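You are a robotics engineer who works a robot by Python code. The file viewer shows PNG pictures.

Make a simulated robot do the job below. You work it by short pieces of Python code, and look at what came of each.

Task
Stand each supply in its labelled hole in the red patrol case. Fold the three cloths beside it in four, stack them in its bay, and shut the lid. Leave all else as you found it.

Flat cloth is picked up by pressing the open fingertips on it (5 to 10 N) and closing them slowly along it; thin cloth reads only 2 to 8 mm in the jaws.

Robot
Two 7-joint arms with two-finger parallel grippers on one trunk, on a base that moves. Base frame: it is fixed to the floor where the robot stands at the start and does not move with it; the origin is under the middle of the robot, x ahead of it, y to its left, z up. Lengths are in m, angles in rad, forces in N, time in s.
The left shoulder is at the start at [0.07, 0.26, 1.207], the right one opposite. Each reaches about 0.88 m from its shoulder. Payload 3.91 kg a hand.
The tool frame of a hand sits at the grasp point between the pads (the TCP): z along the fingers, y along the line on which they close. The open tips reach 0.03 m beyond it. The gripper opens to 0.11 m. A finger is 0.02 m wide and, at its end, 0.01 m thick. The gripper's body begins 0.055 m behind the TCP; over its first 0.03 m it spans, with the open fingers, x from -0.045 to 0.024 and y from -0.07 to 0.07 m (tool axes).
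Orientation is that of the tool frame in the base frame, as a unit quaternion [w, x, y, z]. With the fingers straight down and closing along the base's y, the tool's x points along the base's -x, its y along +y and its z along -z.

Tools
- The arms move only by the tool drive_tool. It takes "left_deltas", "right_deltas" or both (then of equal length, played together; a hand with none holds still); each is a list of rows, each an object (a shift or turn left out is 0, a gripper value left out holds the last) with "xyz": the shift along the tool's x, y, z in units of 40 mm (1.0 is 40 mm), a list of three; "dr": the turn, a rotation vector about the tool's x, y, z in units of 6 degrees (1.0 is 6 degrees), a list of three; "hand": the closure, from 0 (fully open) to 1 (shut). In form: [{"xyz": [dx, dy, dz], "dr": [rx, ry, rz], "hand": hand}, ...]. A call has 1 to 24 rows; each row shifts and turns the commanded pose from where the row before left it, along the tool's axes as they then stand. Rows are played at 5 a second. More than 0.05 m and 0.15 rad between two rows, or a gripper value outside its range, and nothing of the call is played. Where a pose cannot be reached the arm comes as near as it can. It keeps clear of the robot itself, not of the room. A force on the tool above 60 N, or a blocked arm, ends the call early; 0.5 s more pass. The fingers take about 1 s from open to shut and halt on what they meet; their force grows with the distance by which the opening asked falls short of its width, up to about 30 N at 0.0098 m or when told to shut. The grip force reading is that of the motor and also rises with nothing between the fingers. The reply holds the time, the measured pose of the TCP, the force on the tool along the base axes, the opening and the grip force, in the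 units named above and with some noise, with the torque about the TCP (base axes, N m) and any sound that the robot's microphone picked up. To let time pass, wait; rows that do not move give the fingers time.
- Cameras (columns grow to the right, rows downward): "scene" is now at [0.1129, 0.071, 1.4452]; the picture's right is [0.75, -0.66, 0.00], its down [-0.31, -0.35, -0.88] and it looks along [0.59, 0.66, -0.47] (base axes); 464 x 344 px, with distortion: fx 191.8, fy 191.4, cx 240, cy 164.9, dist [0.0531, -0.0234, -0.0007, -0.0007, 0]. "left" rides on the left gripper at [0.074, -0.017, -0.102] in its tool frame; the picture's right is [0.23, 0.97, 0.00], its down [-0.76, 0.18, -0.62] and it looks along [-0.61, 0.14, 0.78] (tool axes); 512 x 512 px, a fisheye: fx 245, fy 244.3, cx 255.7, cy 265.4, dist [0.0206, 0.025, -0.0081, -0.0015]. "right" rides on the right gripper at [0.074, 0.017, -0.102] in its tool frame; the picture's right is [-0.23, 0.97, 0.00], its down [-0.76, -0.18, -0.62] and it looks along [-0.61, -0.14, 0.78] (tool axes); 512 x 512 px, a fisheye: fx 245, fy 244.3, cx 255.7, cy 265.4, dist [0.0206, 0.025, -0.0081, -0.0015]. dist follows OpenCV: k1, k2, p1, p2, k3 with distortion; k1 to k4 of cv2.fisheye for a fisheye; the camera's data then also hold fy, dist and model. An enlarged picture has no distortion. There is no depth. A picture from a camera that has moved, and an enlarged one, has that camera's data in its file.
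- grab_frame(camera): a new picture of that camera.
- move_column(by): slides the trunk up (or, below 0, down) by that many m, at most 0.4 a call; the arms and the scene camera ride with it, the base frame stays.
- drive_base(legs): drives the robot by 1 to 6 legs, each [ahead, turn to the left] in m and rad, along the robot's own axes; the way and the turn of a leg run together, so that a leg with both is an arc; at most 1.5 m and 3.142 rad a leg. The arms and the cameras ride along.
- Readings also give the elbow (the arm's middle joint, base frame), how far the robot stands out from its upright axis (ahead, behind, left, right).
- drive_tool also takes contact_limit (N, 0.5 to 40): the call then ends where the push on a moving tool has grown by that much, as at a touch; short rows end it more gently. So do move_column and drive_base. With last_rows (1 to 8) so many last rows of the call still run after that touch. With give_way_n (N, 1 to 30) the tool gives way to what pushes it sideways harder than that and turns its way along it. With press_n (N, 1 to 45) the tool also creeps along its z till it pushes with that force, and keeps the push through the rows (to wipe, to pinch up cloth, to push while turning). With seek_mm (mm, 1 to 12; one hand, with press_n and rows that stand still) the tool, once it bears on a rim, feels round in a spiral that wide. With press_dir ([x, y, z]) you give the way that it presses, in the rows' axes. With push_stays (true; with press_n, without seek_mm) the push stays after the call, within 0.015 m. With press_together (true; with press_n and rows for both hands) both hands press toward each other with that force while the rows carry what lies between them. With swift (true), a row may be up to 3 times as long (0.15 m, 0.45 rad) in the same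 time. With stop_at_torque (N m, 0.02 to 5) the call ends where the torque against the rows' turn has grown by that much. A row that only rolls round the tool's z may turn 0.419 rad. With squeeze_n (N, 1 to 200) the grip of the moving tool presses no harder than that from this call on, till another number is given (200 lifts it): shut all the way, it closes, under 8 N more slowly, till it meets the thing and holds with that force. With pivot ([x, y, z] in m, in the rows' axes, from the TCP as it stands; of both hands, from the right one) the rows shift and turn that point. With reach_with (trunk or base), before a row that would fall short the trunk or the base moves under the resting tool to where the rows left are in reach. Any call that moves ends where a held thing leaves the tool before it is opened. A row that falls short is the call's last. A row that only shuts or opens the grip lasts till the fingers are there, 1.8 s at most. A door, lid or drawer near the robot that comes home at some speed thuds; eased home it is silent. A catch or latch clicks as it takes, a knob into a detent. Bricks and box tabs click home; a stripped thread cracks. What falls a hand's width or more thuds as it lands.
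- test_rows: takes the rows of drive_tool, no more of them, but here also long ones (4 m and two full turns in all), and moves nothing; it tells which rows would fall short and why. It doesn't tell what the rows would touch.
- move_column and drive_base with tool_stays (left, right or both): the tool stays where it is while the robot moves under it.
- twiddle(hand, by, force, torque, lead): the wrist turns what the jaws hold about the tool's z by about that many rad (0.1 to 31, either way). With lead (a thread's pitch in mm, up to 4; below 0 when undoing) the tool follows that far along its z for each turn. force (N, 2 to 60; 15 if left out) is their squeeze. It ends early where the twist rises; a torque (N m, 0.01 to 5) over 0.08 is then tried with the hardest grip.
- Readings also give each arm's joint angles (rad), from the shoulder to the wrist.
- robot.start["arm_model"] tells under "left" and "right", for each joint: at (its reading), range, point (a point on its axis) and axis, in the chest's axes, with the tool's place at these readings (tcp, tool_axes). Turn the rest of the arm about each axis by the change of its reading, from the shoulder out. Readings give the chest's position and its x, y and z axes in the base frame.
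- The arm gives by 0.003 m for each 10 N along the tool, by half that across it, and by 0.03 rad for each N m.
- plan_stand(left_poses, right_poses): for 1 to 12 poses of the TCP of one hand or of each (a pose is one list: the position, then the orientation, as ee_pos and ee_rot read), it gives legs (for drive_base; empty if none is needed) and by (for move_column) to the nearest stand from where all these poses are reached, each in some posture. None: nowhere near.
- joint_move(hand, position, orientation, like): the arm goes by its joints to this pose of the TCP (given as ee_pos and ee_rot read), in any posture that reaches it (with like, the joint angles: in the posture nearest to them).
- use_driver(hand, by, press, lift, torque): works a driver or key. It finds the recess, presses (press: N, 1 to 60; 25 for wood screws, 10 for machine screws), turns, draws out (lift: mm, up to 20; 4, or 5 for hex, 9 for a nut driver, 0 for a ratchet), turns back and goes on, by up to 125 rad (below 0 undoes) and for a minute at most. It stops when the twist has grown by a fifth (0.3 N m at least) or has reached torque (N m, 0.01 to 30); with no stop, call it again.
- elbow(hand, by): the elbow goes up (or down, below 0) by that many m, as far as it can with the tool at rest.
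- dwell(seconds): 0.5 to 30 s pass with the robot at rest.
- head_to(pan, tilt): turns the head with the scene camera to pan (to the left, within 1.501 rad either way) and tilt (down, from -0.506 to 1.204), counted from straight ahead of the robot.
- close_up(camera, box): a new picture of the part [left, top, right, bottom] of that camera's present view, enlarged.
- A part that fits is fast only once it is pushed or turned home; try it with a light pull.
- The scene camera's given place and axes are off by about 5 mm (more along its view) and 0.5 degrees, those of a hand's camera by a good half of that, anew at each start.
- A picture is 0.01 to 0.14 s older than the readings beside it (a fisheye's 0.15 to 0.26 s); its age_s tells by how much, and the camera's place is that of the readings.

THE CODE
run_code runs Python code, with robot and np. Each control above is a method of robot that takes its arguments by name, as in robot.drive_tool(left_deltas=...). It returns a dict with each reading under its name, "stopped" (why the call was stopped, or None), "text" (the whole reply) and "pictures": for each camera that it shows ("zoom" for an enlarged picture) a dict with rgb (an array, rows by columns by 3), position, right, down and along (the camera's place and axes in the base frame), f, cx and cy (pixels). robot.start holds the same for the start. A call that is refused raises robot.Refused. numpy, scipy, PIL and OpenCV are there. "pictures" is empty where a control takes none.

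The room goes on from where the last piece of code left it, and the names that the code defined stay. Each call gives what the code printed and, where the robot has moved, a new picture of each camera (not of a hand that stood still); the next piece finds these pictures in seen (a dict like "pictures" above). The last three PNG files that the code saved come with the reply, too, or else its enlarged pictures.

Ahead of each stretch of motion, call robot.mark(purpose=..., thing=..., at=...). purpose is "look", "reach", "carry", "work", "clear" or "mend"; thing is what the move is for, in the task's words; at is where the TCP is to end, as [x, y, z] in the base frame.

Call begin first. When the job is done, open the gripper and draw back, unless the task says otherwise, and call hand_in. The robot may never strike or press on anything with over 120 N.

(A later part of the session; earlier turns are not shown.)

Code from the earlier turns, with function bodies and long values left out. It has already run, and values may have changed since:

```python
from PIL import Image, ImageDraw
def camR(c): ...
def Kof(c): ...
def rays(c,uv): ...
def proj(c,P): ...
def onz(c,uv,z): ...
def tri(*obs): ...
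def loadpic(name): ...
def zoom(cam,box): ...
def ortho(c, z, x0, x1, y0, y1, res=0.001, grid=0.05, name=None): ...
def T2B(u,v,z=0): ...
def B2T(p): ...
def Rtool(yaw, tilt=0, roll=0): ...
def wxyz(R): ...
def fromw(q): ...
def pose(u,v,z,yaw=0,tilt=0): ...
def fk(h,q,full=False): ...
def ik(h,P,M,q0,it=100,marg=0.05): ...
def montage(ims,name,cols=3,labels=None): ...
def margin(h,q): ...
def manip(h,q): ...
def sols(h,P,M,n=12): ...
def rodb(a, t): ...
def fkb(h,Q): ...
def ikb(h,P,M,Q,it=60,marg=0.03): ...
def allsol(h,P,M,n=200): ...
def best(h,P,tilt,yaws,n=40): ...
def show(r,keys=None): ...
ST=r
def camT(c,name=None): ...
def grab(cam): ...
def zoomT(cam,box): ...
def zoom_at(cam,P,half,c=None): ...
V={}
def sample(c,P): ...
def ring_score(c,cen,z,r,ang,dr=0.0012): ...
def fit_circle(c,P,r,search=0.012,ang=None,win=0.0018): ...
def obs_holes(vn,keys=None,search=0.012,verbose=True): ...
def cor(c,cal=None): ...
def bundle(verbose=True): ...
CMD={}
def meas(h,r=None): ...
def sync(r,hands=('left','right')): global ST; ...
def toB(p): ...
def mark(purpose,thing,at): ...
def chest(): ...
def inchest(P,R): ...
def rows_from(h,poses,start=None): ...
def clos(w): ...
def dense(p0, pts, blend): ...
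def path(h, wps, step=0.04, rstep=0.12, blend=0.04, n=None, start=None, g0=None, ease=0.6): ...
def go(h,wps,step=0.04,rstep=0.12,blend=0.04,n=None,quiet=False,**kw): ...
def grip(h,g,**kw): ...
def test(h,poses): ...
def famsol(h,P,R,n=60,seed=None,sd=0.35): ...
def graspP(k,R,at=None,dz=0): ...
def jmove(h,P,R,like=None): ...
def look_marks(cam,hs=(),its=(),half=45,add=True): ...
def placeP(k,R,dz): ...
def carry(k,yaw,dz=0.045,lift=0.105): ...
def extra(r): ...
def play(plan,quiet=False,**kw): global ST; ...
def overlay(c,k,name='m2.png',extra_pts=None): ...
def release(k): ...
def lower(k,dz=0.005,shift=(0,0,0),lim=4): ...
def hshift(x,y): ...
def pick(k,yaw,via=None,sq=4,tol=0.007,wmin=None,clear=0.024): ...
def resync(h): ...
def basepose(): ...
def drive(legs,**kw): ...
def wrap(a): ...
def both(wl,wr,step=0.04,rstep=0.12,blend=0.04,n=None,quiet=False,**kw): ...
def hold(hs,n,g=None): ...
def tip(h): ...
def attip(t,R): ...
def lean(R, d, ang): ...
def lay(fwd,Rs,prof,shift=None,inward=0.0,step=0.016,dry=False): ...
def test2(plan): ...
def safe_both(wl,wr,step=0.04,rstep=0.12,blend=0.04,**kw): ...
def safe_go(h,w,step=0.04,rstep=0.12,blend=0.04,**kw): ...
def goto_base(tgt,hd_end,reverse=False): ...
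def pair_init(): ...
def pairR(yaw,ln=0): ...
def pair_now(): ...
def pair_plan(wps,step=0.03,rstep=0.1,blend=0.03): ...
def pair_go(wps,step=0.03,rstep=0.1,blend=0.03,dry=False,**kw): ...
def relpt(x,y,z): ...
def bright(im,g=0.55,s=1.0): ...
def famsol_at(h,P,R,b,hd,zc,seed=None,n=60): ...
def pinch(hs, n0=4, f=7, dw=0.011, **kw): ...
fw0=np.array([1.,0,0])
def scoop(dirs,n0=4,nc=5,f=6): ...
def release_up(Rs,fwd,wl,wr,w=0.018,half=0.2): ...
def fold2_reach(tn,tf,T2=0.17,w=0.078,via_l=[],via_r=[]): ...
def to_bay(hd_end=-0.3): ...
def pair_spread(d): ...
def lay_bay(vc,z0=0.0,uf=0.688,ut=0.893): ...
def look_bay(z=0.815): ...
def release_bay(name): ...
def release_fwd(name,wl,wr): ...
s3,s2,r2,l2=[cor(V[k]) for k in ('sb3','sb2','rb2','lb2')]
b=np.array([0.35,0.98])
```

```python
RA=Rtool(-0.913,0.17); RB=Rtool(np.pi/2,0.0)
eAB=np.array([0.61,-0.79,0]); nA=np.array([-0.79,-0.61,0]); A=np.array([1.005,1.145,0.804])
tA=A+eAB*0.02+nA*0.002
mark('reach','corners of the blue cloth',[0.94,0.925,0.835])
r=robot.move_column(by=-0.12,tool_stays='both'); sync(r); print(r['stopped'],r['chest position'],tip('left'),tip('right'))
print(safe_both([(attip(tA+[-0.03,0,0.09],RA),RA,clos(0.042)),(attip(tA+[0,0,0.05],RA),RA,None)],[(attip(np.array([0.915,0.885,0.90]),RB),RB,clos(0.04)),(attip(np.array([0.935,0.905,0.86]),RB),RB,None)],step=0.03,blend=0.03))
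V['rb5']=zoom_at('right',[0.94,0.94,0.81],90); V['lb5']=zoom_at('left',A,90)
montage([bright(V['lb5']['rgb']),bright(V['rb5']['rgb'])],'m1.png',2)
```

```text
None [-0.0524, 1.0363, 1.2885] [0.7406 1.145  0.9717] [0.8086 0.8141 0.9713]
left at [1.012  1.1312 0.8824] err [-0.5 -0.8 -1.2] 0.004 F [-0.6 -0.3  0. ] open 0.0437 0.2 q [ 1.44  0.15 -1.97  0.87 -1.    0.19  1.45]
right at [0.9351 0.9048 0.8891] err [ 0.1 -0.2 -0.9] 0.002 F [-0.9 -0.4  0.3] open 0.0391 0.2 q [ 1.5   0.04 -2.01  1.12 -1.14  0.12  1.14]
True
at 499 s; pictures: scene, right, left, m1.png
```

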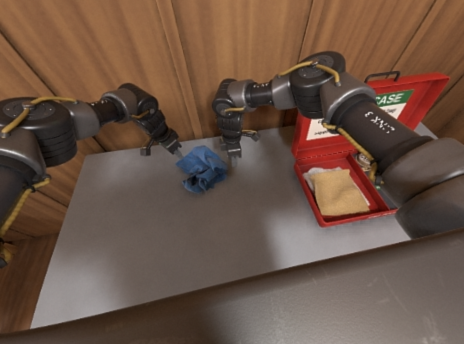

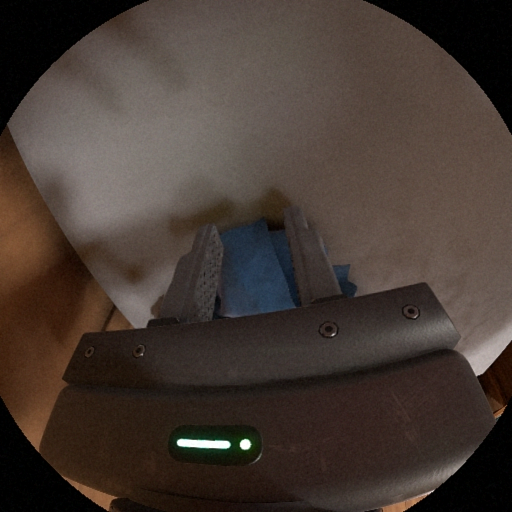

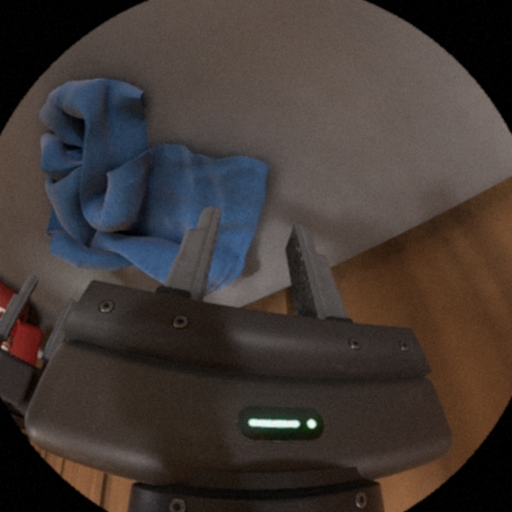

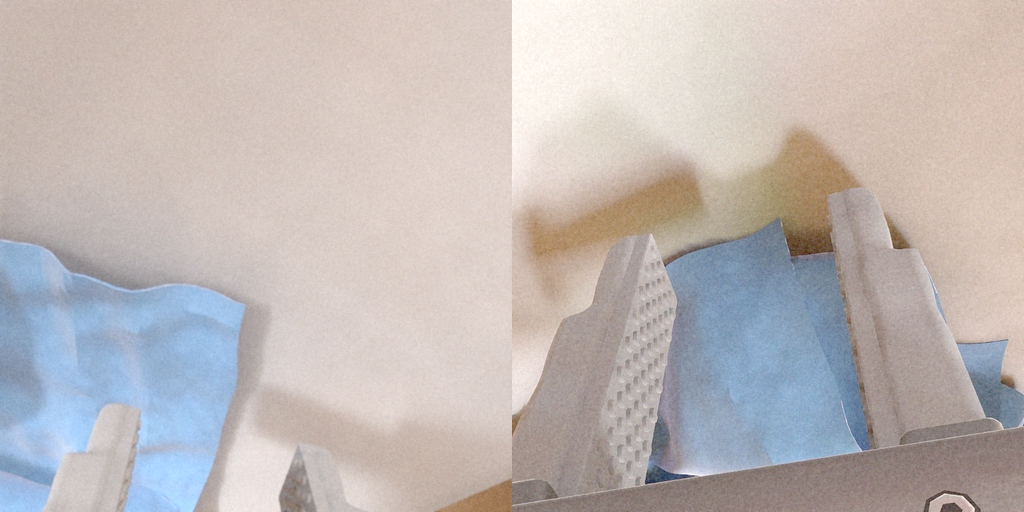

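```python
r5=cor(V['rb5']); l5=cor(V['lb5']); s4=cor(V['sb4'])
V['sb5']=zoom_at('scene',[0.94,0.98,0.82],29); s5=cor(V['sb5'])
print('B',tri((r5,[779-512,218]),(s2,[880-512,181]),(r2,[197,579-512])))
print('A',tri((l5,[245,305]),(s2,[590-512,143]),(s4,[115,159])))
for uv in ([779,218],[740,238],[700,250],[668,265],[790,256],[833,253],[800,300],[830,380],[862,448]):
    print(uv,[np.round(onz(r5,[uv[0]-512,uv[1]],z),4) for z in (0.803,0.815,0.83)])
montage([bright(ortho(r5,0.805,0.88,1.02,0.89,1.0,res=0.00025)),bright(ortho(r2,0.805,0.88,1.02,0.89,1.0,res=0.00025)),bright(ortho(s5,0.805,0.88,1.02,0.89,1.0,res=0.00025)),bright(ortho(l5,0.805,0.94,1.08,1.06,1.17,res=0.00025))],'m1.png',2)
```

```text
B (array([0.9312, 0.9263, 0.8046]), [0.0011, 0.0009, 0.0003])
A (array([1.0048, 1.1457, 0.8092]), [0.0017, 0.0004, 0.0017])
[779, 218] [array([0.932 , 0.9281, 0.803 ]), array([0.931 , 0.9221, 0.815 ]), array([0.9298, 0.9146, 0.83  ])]
[740, 238] [array([0.9465, 0.9324, 0.803 ]), array([0.9446, 0.9261, 0.815 ]), array([0.9422, 0.9183, 0.83  ])]
[700, 250] [array([0.9611, 0.9338, 0.803 ]), array([0.9583, 0.9274, 0.815 ]), array([0.9547, 0.9194, 0.83  ])]
[668, 265] [array([0.9737, 0.937 , 0.803 ]), array([0.9701, 0.9304, 0.815 ]), array([0.9656, 0.9222, 0.83  ])]
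[790, 256] [array([0.9313, 0.9432, 0.803 ]), array([0.9304, 0.9362, 0.815 ]), array([0.9292, 0.9275, 0.83  ])]
[833, 253] [array([0.9165, 0.9454, 0.803 ]), array([0.9166, 0.9383, 0.815 ]), array([0.9166, 0.9294, 0.83  ])]
[800, 300] [array([0.9314, 0.9622, 0.803 ]), array([0.9304, 0.954 , 0.815 ]), array([0.9293, 0.9437, 0.83  ])]
[830, 380] [array([0.9269, 1.0035, 0.803 ]), array([0.9262, 0.9926, 0.815 ]), array([0.9255, 0.9791, 0.83  ])]
[862, 448] [array([0.9194, 1.0469, 0.803 ]), array([0.9192, 1.0333, 0.815 ]), array([0.9191, 1.0162, 0.83  ])]
at 499 s; pictures: m1.png
```

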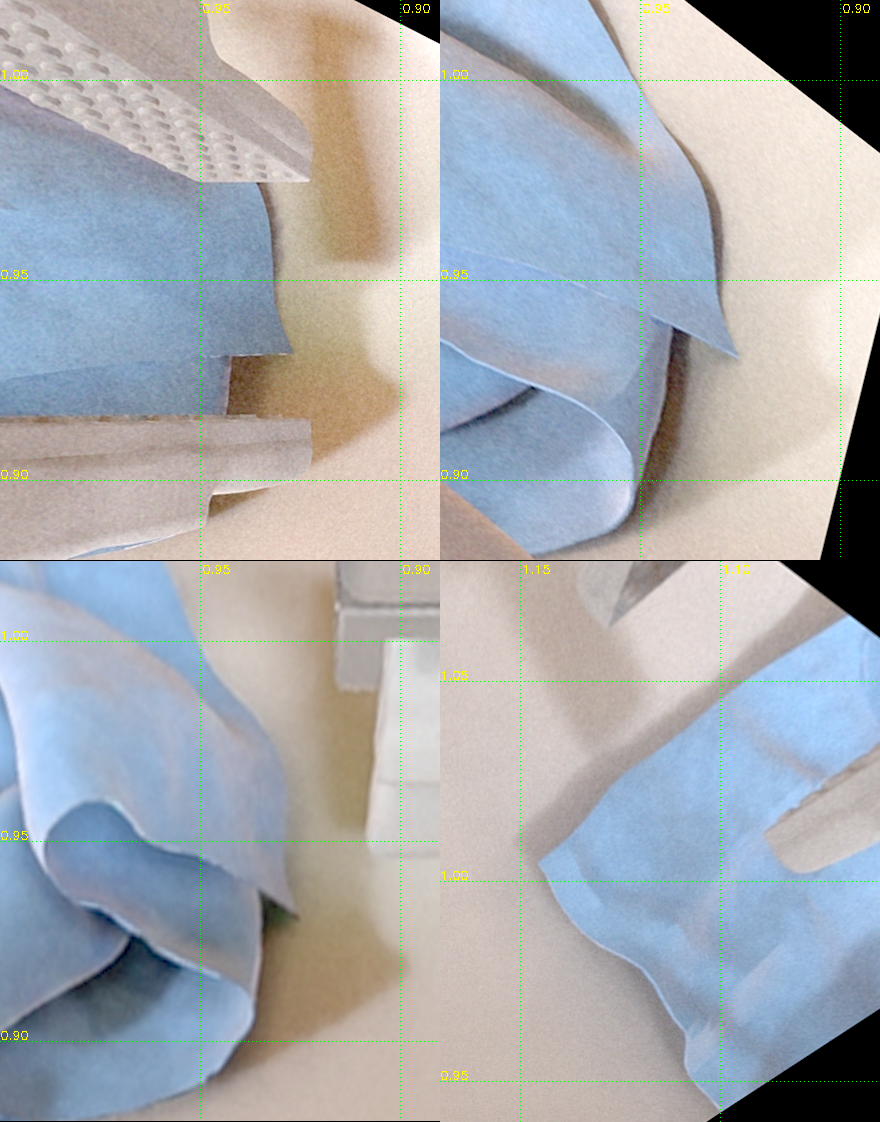

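```python
a15=np.radians(15); dB=np.array([np.cos(a15),np.sin(a15),0]); RB=Rtool(np.pi/2+a15,0.0)
wB=ST['right_opening']; tB=np.array([0.954,0.930,0.805])-dB*wB/2
tA=np.array([1.017,1.1325,0.806])
mark('reach','corners of the blue cloth',attip(tB,RB))
ok=safe_both([(attip(tA+[0,0,0.025],RA),RA,None),(attip(tA,RA),RA,None)],[(attip(tB+[0,0.005,0.032],RB),RB,None),(attip(tB,RB),RB,None)],step=0.012,blend=0.01)
montage([bright(zoomT('left',[170,140,360,330])['rgb']),bright(zoomT('right',[160,140,350,330])['rgb'])],'m1.png',2)
print(tip('left'),tip('right'))
```

```text
left at [1.0134 1.1365 0.834 ] err [-0.4  0.  -1.6] 0.004 F [-0.1 -0.3 -0.3] open 0.0437 0.0 q [ 1.35  0.1  -2.01  0.7  -0.93  0.23  1.38]
right at [0.9354 0.9246 0.8339] err [ 0.3 -0.4 -1.1] 0.005 F [-0.9 -0.3  0.2] open 0.0391 0.0 q [ 1.4  -0.07 -2.12  0.93 -1.04  0.17  0.84]
[1.017  1.1325 0.806 ] [0.9351 0.9249 0.805 ]
at 501 s; pictures: scene, right, left, m1.png
```

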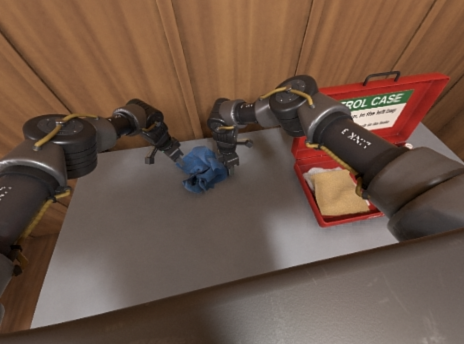

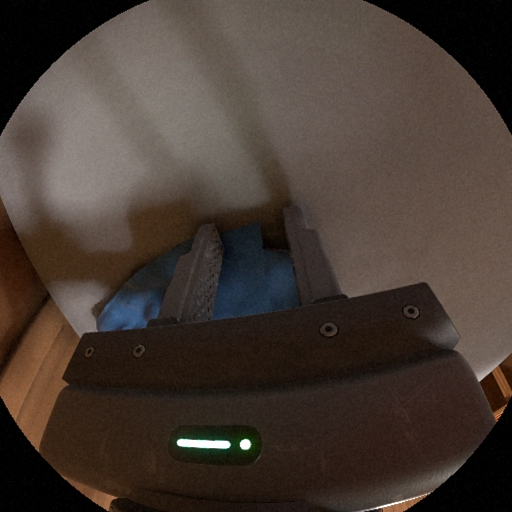

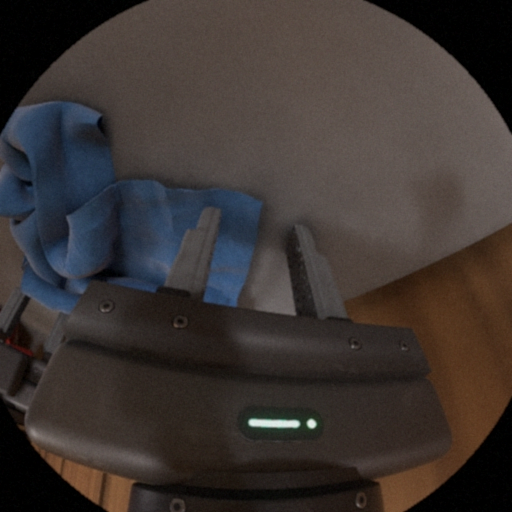

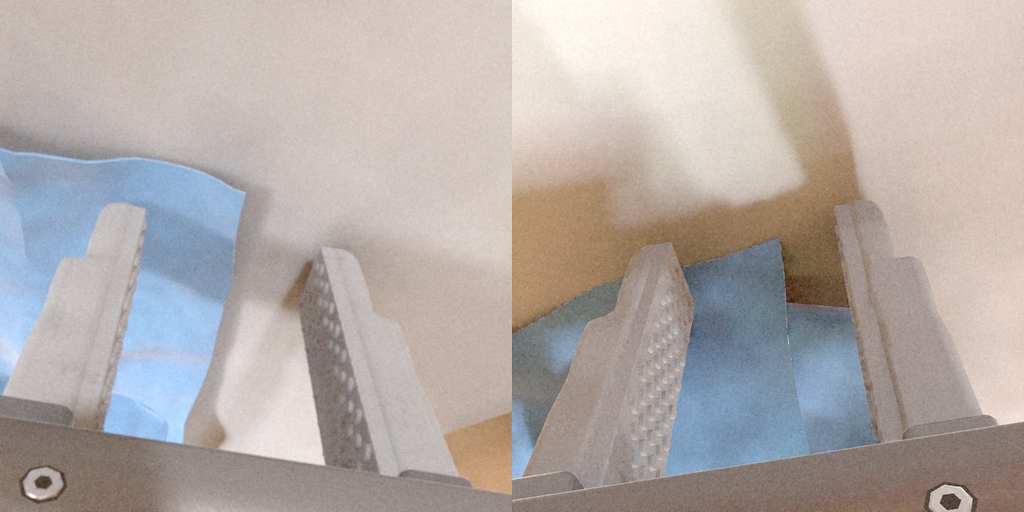

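```python
mark('work','pinch corners of the blue cloth',CMD['right'][0]+dB*0.018)
ok=scoop({'left':nA,'right':dB},n0=4,nc=4,f=6)
for h in ('left','right'): CMD[h]=(meas(h)[0]-[0,0,0.002],RA if h=='left' else RB)
montage([bright(zoomT('left',[170,140,360,330])['rgb']),bright(zoomT('right',[160,140,350,330])['rgb'])],'m1.png',2)
```

```text
left at [0.9979 1.1236 0.8329] err [-0.3 -0.8 -2.7] 0.006 F [0.7 0.8 6.3] open 0.0 17.7 q [ 1.35  0.13 -1.97  0.82 -0.94  0.14  1.43]
right at [0.9522 0.9298 0.8311] err [ 0.1  0.3 -3.9] 0.007 F [-1.9 -0.1  6.5] open 0.0017 28.1 q [ 1.38 -0.13 -2.15  0.78 -1.03  0.24  0.78]
at 503 s; pictures: scene, right, left, m1.png
```

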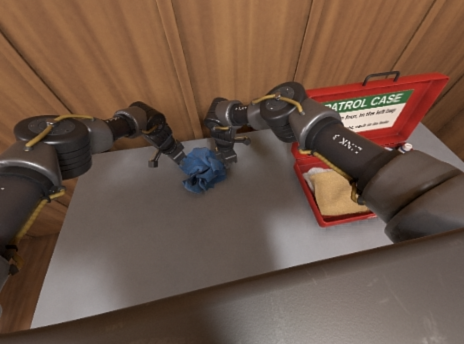

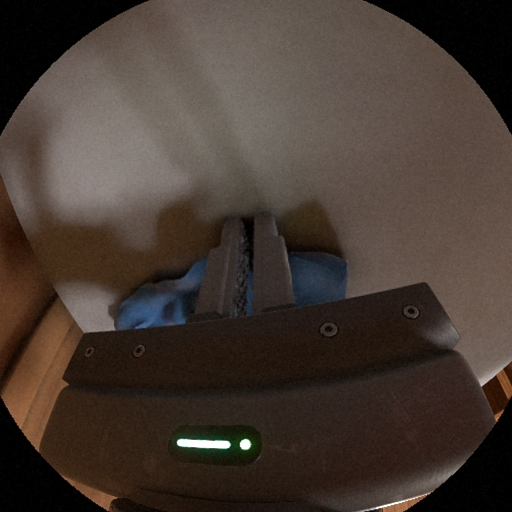

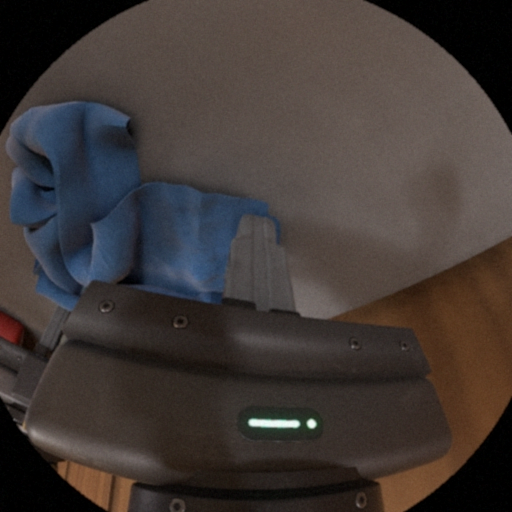

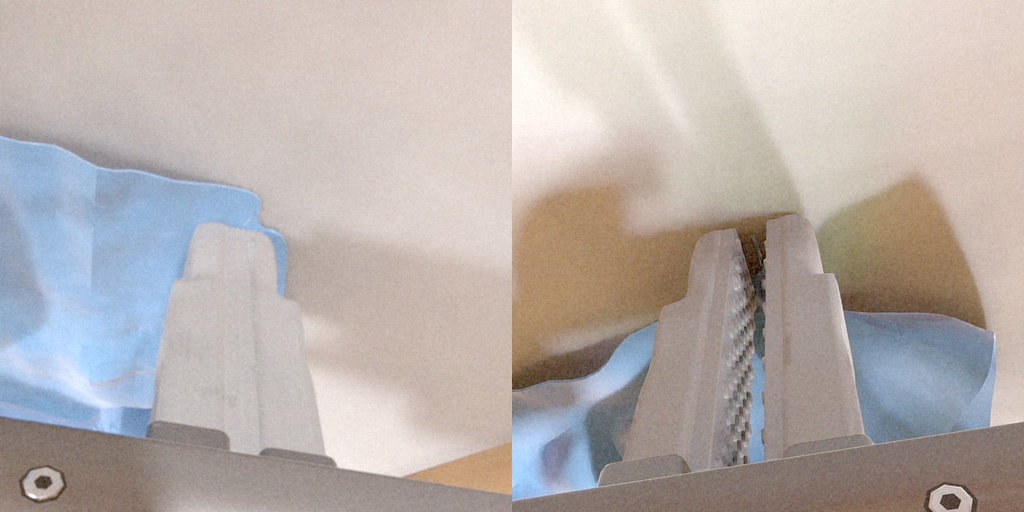

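```python
V['lb6']=zoom_at('left',[1.0,1.11,0.805],90); l6=cor(V['lb6'])
V['sb6']=zoom_at('scene',[0.98,1.05,0.82],29); s6=cor(V['sb6'])
montage([bright(ortho(l6,0.803,0.92,1.08,1.04,1.17,res=0.00025)),bright(ortho(s6,0.803,0.92,1.08,1.04,1.17,res=0.00025))],'m1.png',2)
for yaw in (-0.913,-0.7):
  for t in (0,0.05,0.1):
    R=Rtool(yaw,t); print(yaw,t,famsol('left',attip(np.array([1.012,1.126,0.802]),R),R))
```

```text
-0.913 0 (np.float64(0.029999999999999805), array([ 1.3197, -0.1749, -2.5356,  0.3387, -0.8775,  0.7035,  1.5503]))
-0.913 0.05 (np.float64(0.17344546657860405), array([ 1.3757, -0.0795, -2.3903,  0.5417, -0.8518,  0.5322,  1.5654]))
-0.913 0.1 (np.float64(0.2403462080126142), array([ 1.3991, -0.0061, -2.3134,  0.6731, -0.8145,  0.4289,  1.5814]))
-0.7 0 (np.float64(0.029999999999999805), array([ 1.3197, -0.1749, -2.5356,  0.3387, -0.8775,  0.7035,  1.7634]))
-0.7 0.05 (np.float64(0.17886826185325902), array([ 1.3777, -0.0756, -2.3742,  0.5549, -0.8616,  0.5048,  1.7746]))
-0.7 0.1 (np.float64(0.2547839059250013), array([ 1.4036, -0.0006, -2.3012,  0.7011, -0.821 ,  0.3866,  1.8016]))
at 503 s; pictures: m1.png
```

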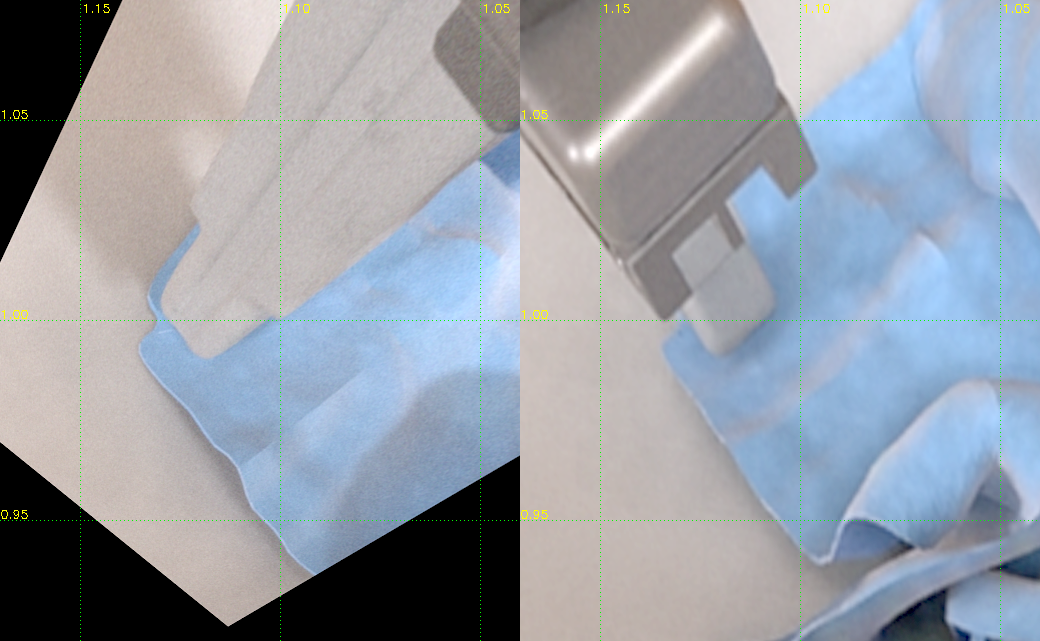

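```python
RA=Rtool(-0.913,0.04)
tA=np.array([1.0135,1.1235,0.806])
mark('mend','corner of the blue cloth',attip(tA,RA))
t0=tip('left')
ok=safe_go('left',[(attip(t0+[0.002,0.001,0.012],CMD['left'][1]),None,clos(0.012)),(attip(tA+[0,0,0.012],RA),RA,clos(0.042))],step=0.008,blend=0.005)
V['lb7']=zoom_at('left',[1.0,1.11,0.805],90); l7=cor(V['lb7'])
V['sb7']=zoom_at('scene',[0.98,1.05,0.82],29); s7=cor(V['sb7'])
montage([bright(ortho(l7,0.804,0.92,1.08,1.04,1.17,res=0.00025)),bright(V['lb7']['rgb'])],'m1.png',2)
print(ST['left_opening'],ST['right_opening'])
```

```text
left at [1.0117 1.1243 0.8467] err [-1.1 -0.2 -1.3] 0.006 F [-0.2 -0.3 -0.1] open 0.0416 0.1 q [ 1.35 -0.11 -2.19  0.39 -1.05  0.45  1.34]
0.0416 0.0017
at 505 s; pictures: scene, left, m1.png
```

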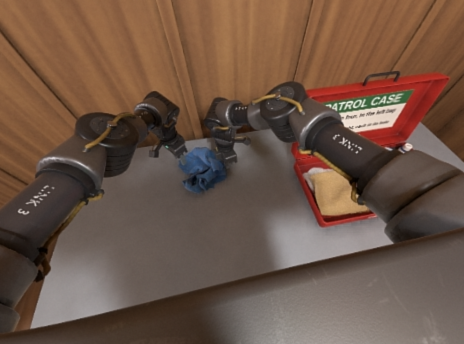

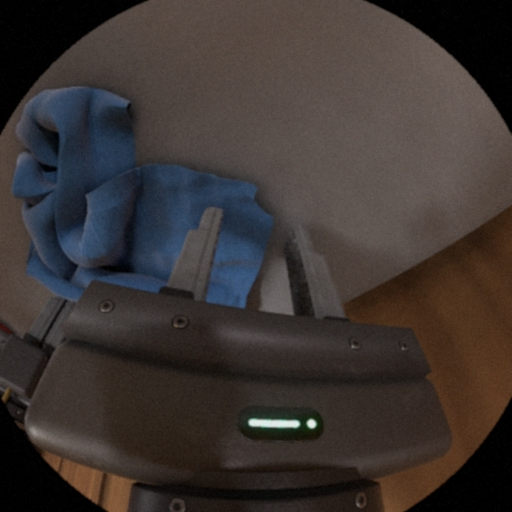

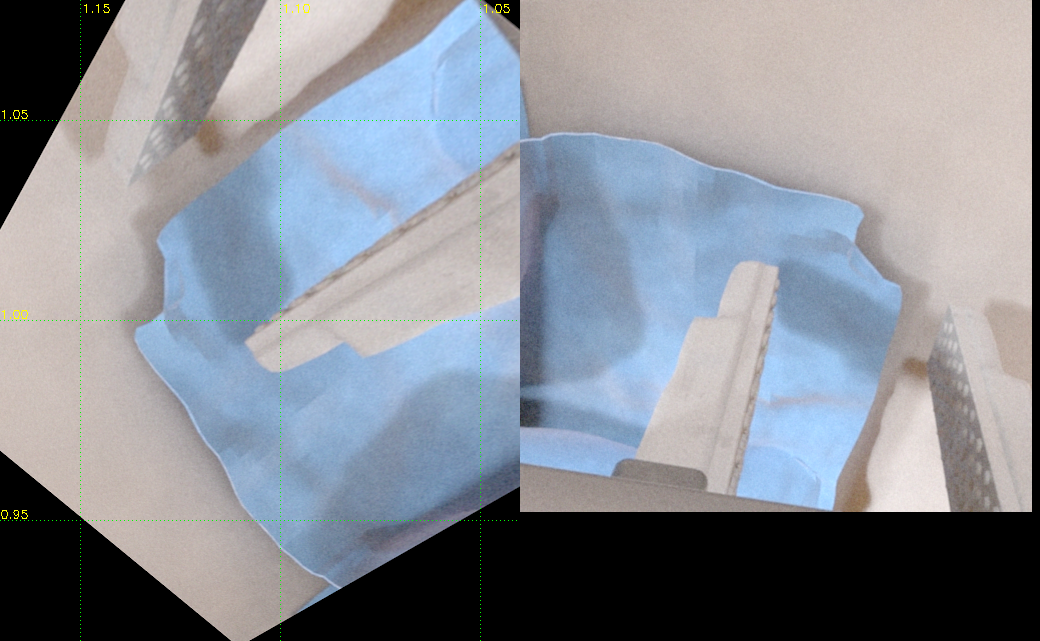

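```python
tA=np.array([1.0147,1.1265,0.804])
go('left',[(attip(tA,RA),RA,None)],step=0.008,quiet=True)
ok=scoop({'left':nA},n0=4,nc=5,f=8)
CMD['left']=(meas('left')[0]-[0,0,0.002],RA)
montage([bright(zoomT('left',[170,140,360,330])['rgb']),bright(zoom_at('scene',[0.98,1.05,0.82],29)['rgb'])],'m1.png',2)
```

```text
left at [1.0003 1.1154 0.8317] err [ 1.2 -0.6 -2.3] 0.001 F [1.1 1.  7.3] open 0.0017 30.3 q [ 1.32 -0.1  -2.12  0.41 -1.07  0.36  1.33]
at 509 s; pictures: scene, left, m1.png
```

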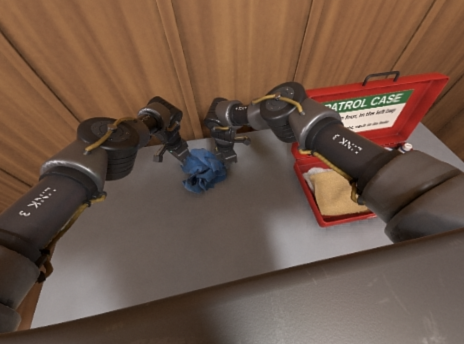

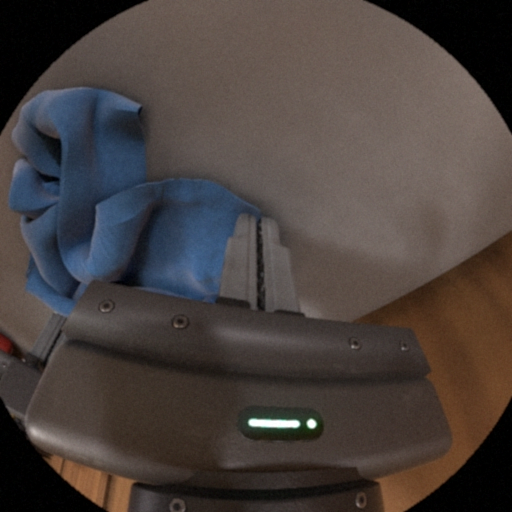

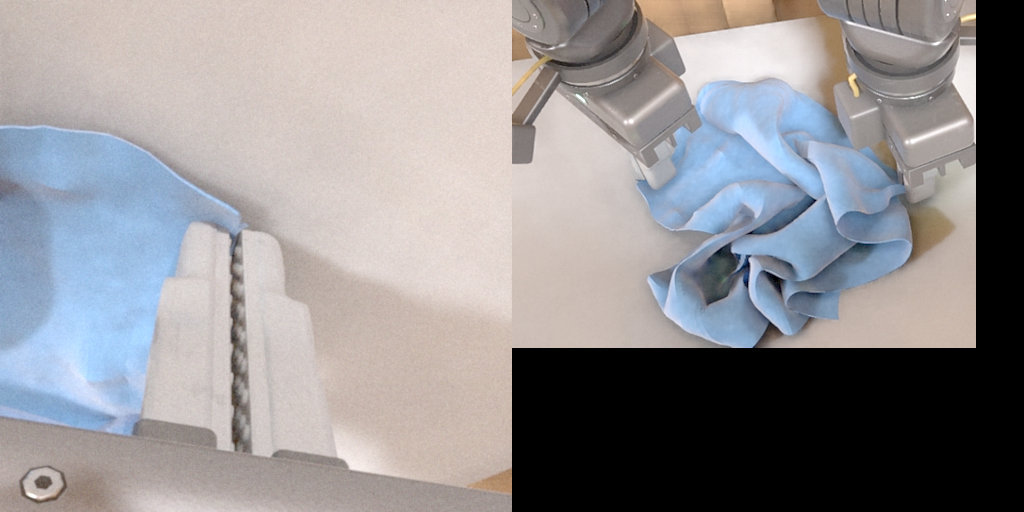

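```python
Rs={'left':Rtool(-np.pi/2,0),'right':Rtool(np.radians(150),0)}
tl,tr=tip('left'),tip('right')
RL=lean(Rs['left'],fw0,0.15); RR=lean(Rs['right'],fw0,0.15)
mark('work','spread the blue cloth',[0.89,0.82,1.17])
wl=[(attip(tl+[-0.012,0,0.04],Rtool(-1.0,0.08)),Rtool(-1.0,0.08),None),(attip(np.array([0.90,1.095,1.02]),RL),RL,None)]
wr=[(attip(tr+[-0.003,-0.012,0.04],RB),RB,None),(attip(np.array([0.90,0.835,1.02]),RR),RR,None)]
ok=safe_both(wl,wr,step=0.018,blend=0.025)
if ok and min(ST['left_opening'],ST['right_opening'])>0.0005:
    r=robot.move_column(by=0.12); sync(r); print(r['chest position'],tip('left'),tip('right'),r['left_opening'],r['right_opening'])
V['h1']=zoom_at('scene',[0.9,0.965,0.99],70)
montage([bright(V['h1']['rgb'])],'m1.png',1)
```

```text
left at [0.8941 1.0948 1.0478] err [-1.5 -0.2 -1.9] 0.003 F [ 0.3 -0.6 -0.9] open 0.0013 30.0 q [ 1.86  0.24 -1.96  1.74 -1.19  0.07  1.47]
right at [0.895  0.8344 1.0488] err [-0.5 -0.6 -0.9] 0.006 F [-1.  -0.6  0.2] open 0.0017 27.5 q [ 1.91  0.32 -2.05  1.81 -1.12  0.08  0.43]
[-0.0518, 1.0364, 1.4098] [0.8986 1.0947 1.1371] [0.9    0.8348 1.1377] 0.0013 0.0017
at 515 s; pictures: scene, right, left, m1.png
```

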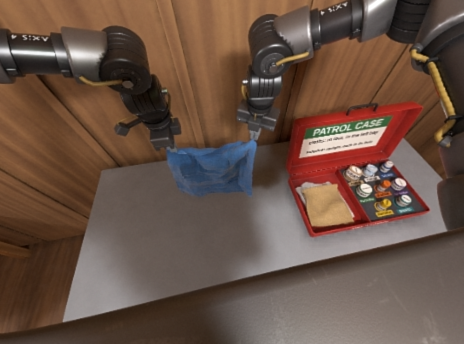

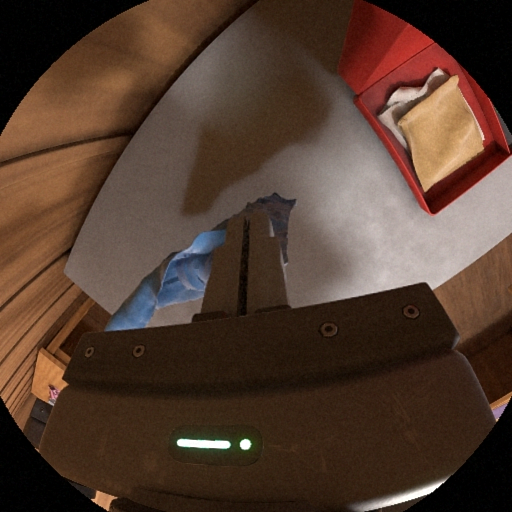

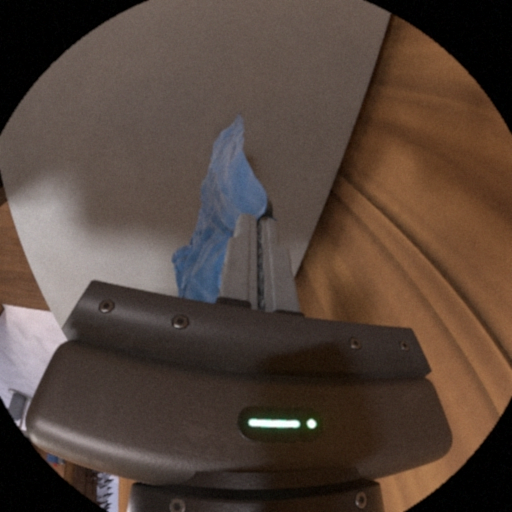

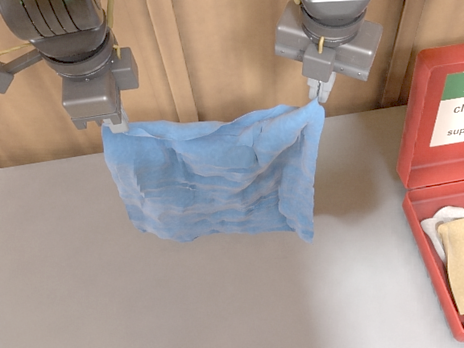

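```python
c=grab('scene')
V['h2']=zoomT('scene',[160,130,262,206]); h2=cor(V['h2'])
im=Image.fromarray(bright(V['h2']['rgb']) if isinstance(bright(V['h2']['rgb']),np.ndarray) else np.array(bright(V['h2']['rgb']))).resize((928*3//2,688*3//2),Image.BICUBIC); im.save('m1.png')
V['hl']=zoomT('left',[130,100,330,300]); V['hr']=zoomT('right',[100,140,330,340])
montage([bright(V['hl']['rgb']),bright(V['hr']['rgb'])],'m2.png',2)
print(V['h2']['rgb'].shape)
```

```text
(348, 464, 3)
at 517 s; pictures: m1.png, m2.png
```

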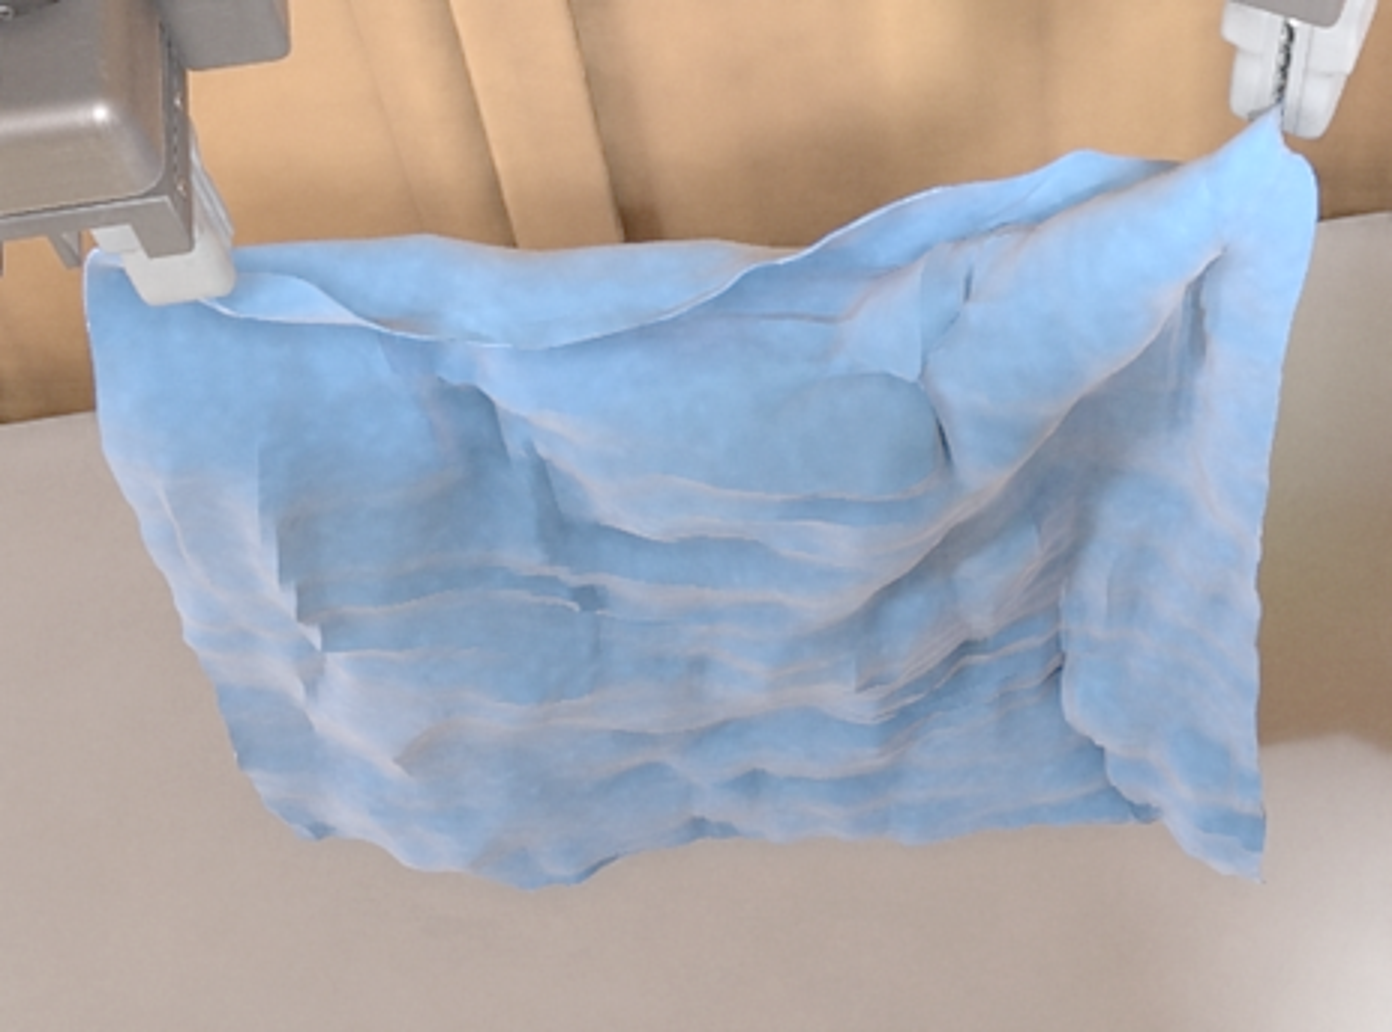

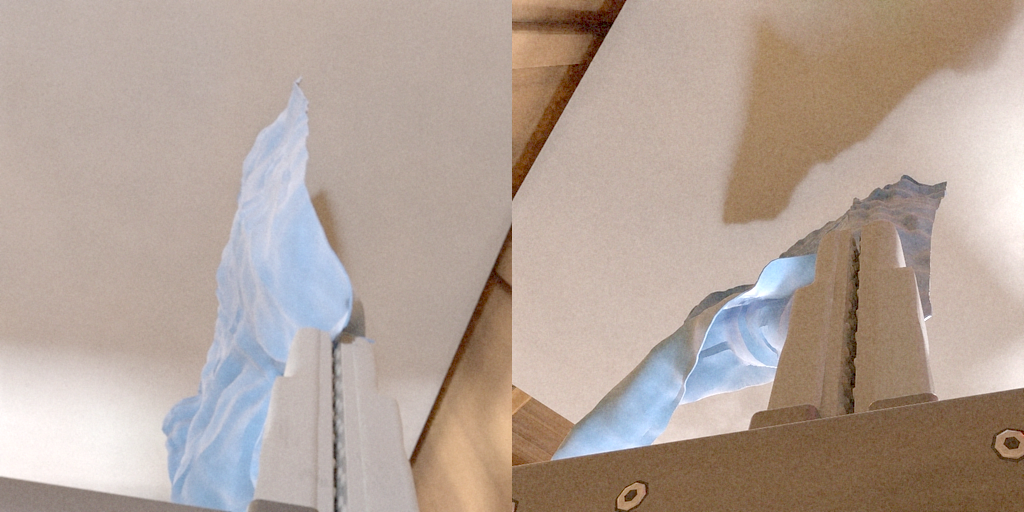

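```python
hl,hr=cor(V['hl']),cor(V['hr'])
print('BR',tri((h2,[420,294]),(hr,[433,183])))
print('BL',tri((h2,[103,279]),(hl,[298,77])))
def onu(c,uv,u):
    d=rays(c,uv); t=(u-c['position'][0])/d[:,0]; return c['position']+d*t[:,None]
E=np.array([[200,298],[280,320],[360,325],[450,342],[550,345],[660,320],[760,265],[860,220],[940,188],[1080,150],[1180,160],[1280,120]])/3
P=onu(h2,E,0.9); print(P, np.linalg.norm(np.diff(P,axis=0),axis=1).sum())
print(onu(h2,np.array([[530,887],[740,842],[1000,830],[88,255],[1315,190]])/3,0.895))
print(tip('left'),tip('right'))
```

```text
BR (array([0.8328, 0.841 , 0.8603]), [0.0009, 0.0009])
BL (array([0.911 , 1.1384, 0.8475]), [0.0034, 0.0034])
[[0.9    1.0945 1.1273]
 [0.9    1.0789 1.1154]
 [0.9    1.0613 1.1093]
 [0.9    1.042  1.0979]
 [0.9    1.0186 1.0911]
 [0.9    0.9907 1.0944]
 [0.9    0.964  1.1096]
 [0.9    0.9384 1.1207]
 [0.9    0.9183 1.128 ]
 [0.9    0.8837 1.1343]
 [0.9    0.8588 1.1255]
 [0.9    0.8341 1.1347]] 0.281091966246557
[[0.895  1.0703 0.8221]
 [0.895  1.0002 0.8281]
 [0.895  0.9137 0.8051]
 [0.895  1.1124 1.1527]
 [0.895  0.825  1.1127]]
[0.8986 1.0947 1.1371] [0.9    0.8348 1.1377]
at 517 s; pictures: none, as the robot has not moved
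```

```python
mark('work','spread the blue cloth',[0.9,0.81,1.16])
RR=lean(Rtool(np.radians(160),0),fw0,0.15); Rs['right']=Rtool(np.radians(160),0)
ok=safe_both([(attip(np.array([0.905,1.098,1.135]),RL),RL,None)],[(attip(np.array([0.905,0.812,1.135]),RR),RR,None)],step=0.008,rstep=0.06)
def look_hang(box):
    V['h2']=zoomT('scene',box); V['hl']=zoomT('left',[130,100,330,300]); V['hr']=zoomT('right',[100,140,330,340])
    im=bright(V['h2']['rgb']); im=Image.fromarray(np.array(im)).resize((1392,1044),Image.BICUBIC); im.save('m1.png')
    montage([bright(V['hl']['rgb']),bright(V['hr']['rgb'])],'m2.png',2)
look_hang([160,126,272,210])
```

```text
left at [0.9002 1.098  1.1656] err [-0.4 -0.   0.9] 0.002 F [-0.3 -0.6 -0.8] open 0.0013 29.7 q [ 1.86  0.24 -1.97  1.71 -1.18  0.08  1.44]
right at [0.9002 0.8114 1.1659] err [-0.4 -0.6  1.2] 0.005 F [-1.  -0.3  0.4] open 0.0017 27.8 q [ 1.92  0.36 -2.09  1.81 -1.1   0.08  0.2 ]
at 519 s; pictures: scene, right, left, m1.png, m2.png
```

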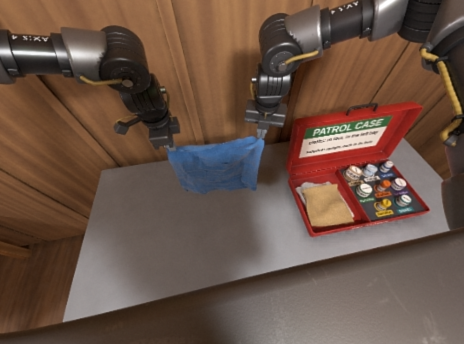

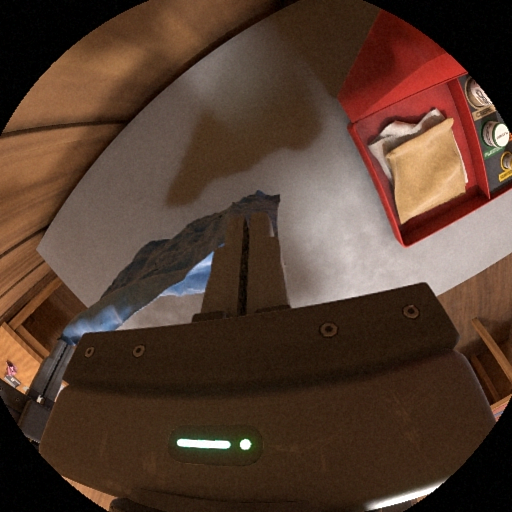

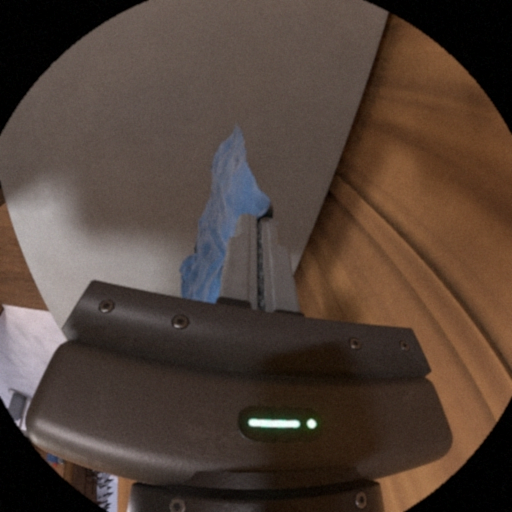

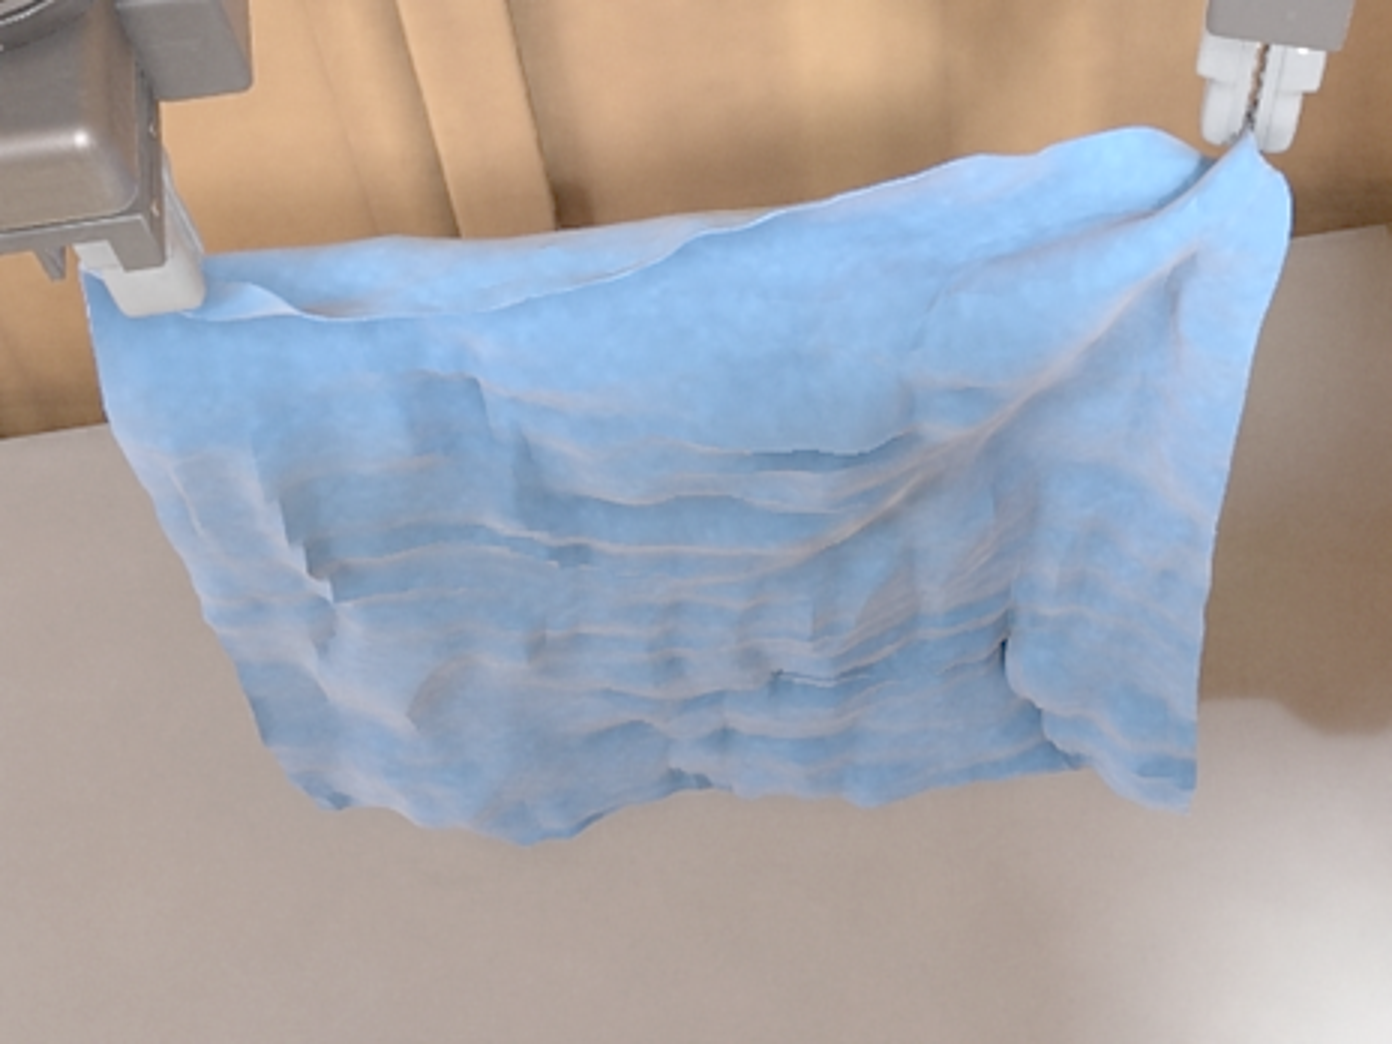

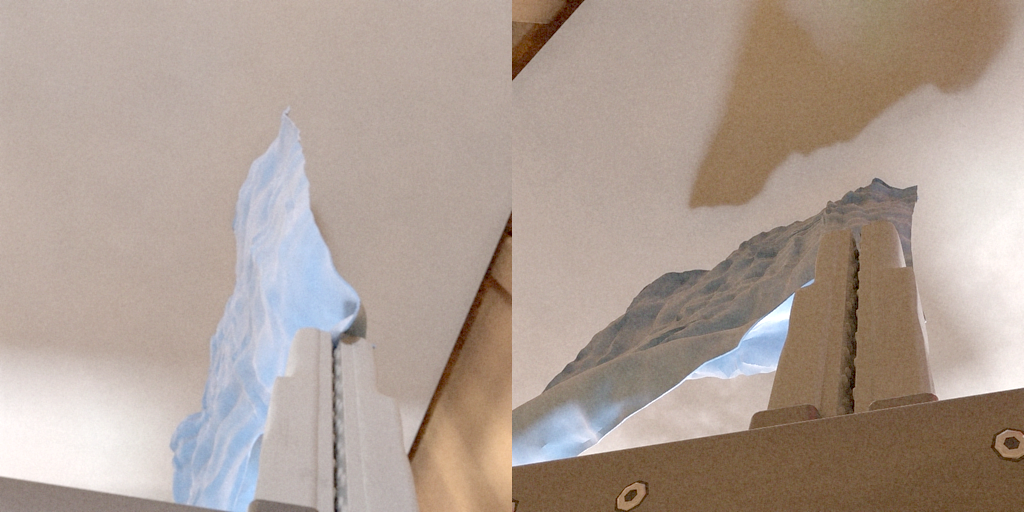

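```python
h2,hl,hr=cor(V['h2']),cor(V['hl']),cor(V['hr'])
print('BR',tri((h2,[1188/3,814/3]),(hr,[917-512,186])))
print('BR2',tri((h2,[1195/3,780/3]),(hr,[877-512,178])))
print('BL',tri((h2,[335/3,810/3]),(hl,[289,107])))
E=np.array([[165,310],[280,318],[360,320],[480,310],[620,275],[700,235],[790,210],[900,178],[980,155],[1060,145],[1140,127],[1210,158],[1248,135]])/3
P=onu(h2,E,0.905); print(P, np.linalg.norm(np.diff(P,axis=0),axis=1).sum())
print(onu(h2,np.array([[530,845],[740,795],[870,806],[1050,770]])/3,0.9))
```

```text
BR (array([0.8475, 0.8207, 0.8503]), [0.0004, 0.0004])
BR2 (array([0.8659, 0.8316, 0.8578]), [0.0181, 0.0181])
BL (array([0.9152, 1.1226, 0.8329]), [0.0025, 0.0025])
[[0.905  1.0997 1.1264]
 [0.905  1.0724 1.1167]
 [0.905  1.0526 1.1113]
 [0.905  1.0211 1.1081]
 [0.905  0.9824 1.114 ]
 [0.905  0.9595 1.1253]
 [0.905  0.9349 1.13  ]
 [0.905  0.9049 1.1362]
 [0.905  0.8831 1.1407]
 [0.905  0.8614 1.1401]
 [0.905  0.8396 1.1426]
 [0.905  0.8191 1.1264]
 [0.905  0.809  1.1334]] 0.30586110471259387
[[0.9    1.0545 0.8127]
 [0.9    0.9756 0.8232]
 [0.9    0.9281 0.7972]
 [0.9    0.8583 0.8011]]
at 519 s; pictures: none, as the robot has not moved
```

```python
mark('work','lay the blue cloth on the table',[0.78,0.81,1.12])
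ok=lay(fw0,Rs,((-0.015,1.108,.15),(-0.04,1.09,.15)),step=0.012)
if ok:
    drive([[-0.10,0]]); sync(robot.dwell(seconds=0.5)); print(tip('left'),tip('right'),ST['left_opening'],ST['right_opening'])
look_hang([150,126,280,224])
```

```text
every row is in reach
left at [0.86   1.0983 1.1205] err [-0.5  0.3  0.8] 0.003 F [ 0.  -0.4 -0.7] open 0.0013 30.5 q [ 1.77  0.26 -1.98  1.85 -1.17 -0.06  1.56]
right at [0.8603 0.8115 1.1208] err [-0.2 -0.5  1.1] 0.004 F [-1.  -0.2  0.3] open 0.0017 27.0 q [ 1.84  0.38 -2.1   1.94 -1.08 -0.07  0.31]
base (array([0.2515, 0.9757]), np.float64(0.012730116059388756)) None []
[0.7635 1.0968 1.0917] [0.7638 0.81   1.0921] 0.0013 0.0017
at 523 s; pictures: scene, right, left, m1.png, m2.png
```

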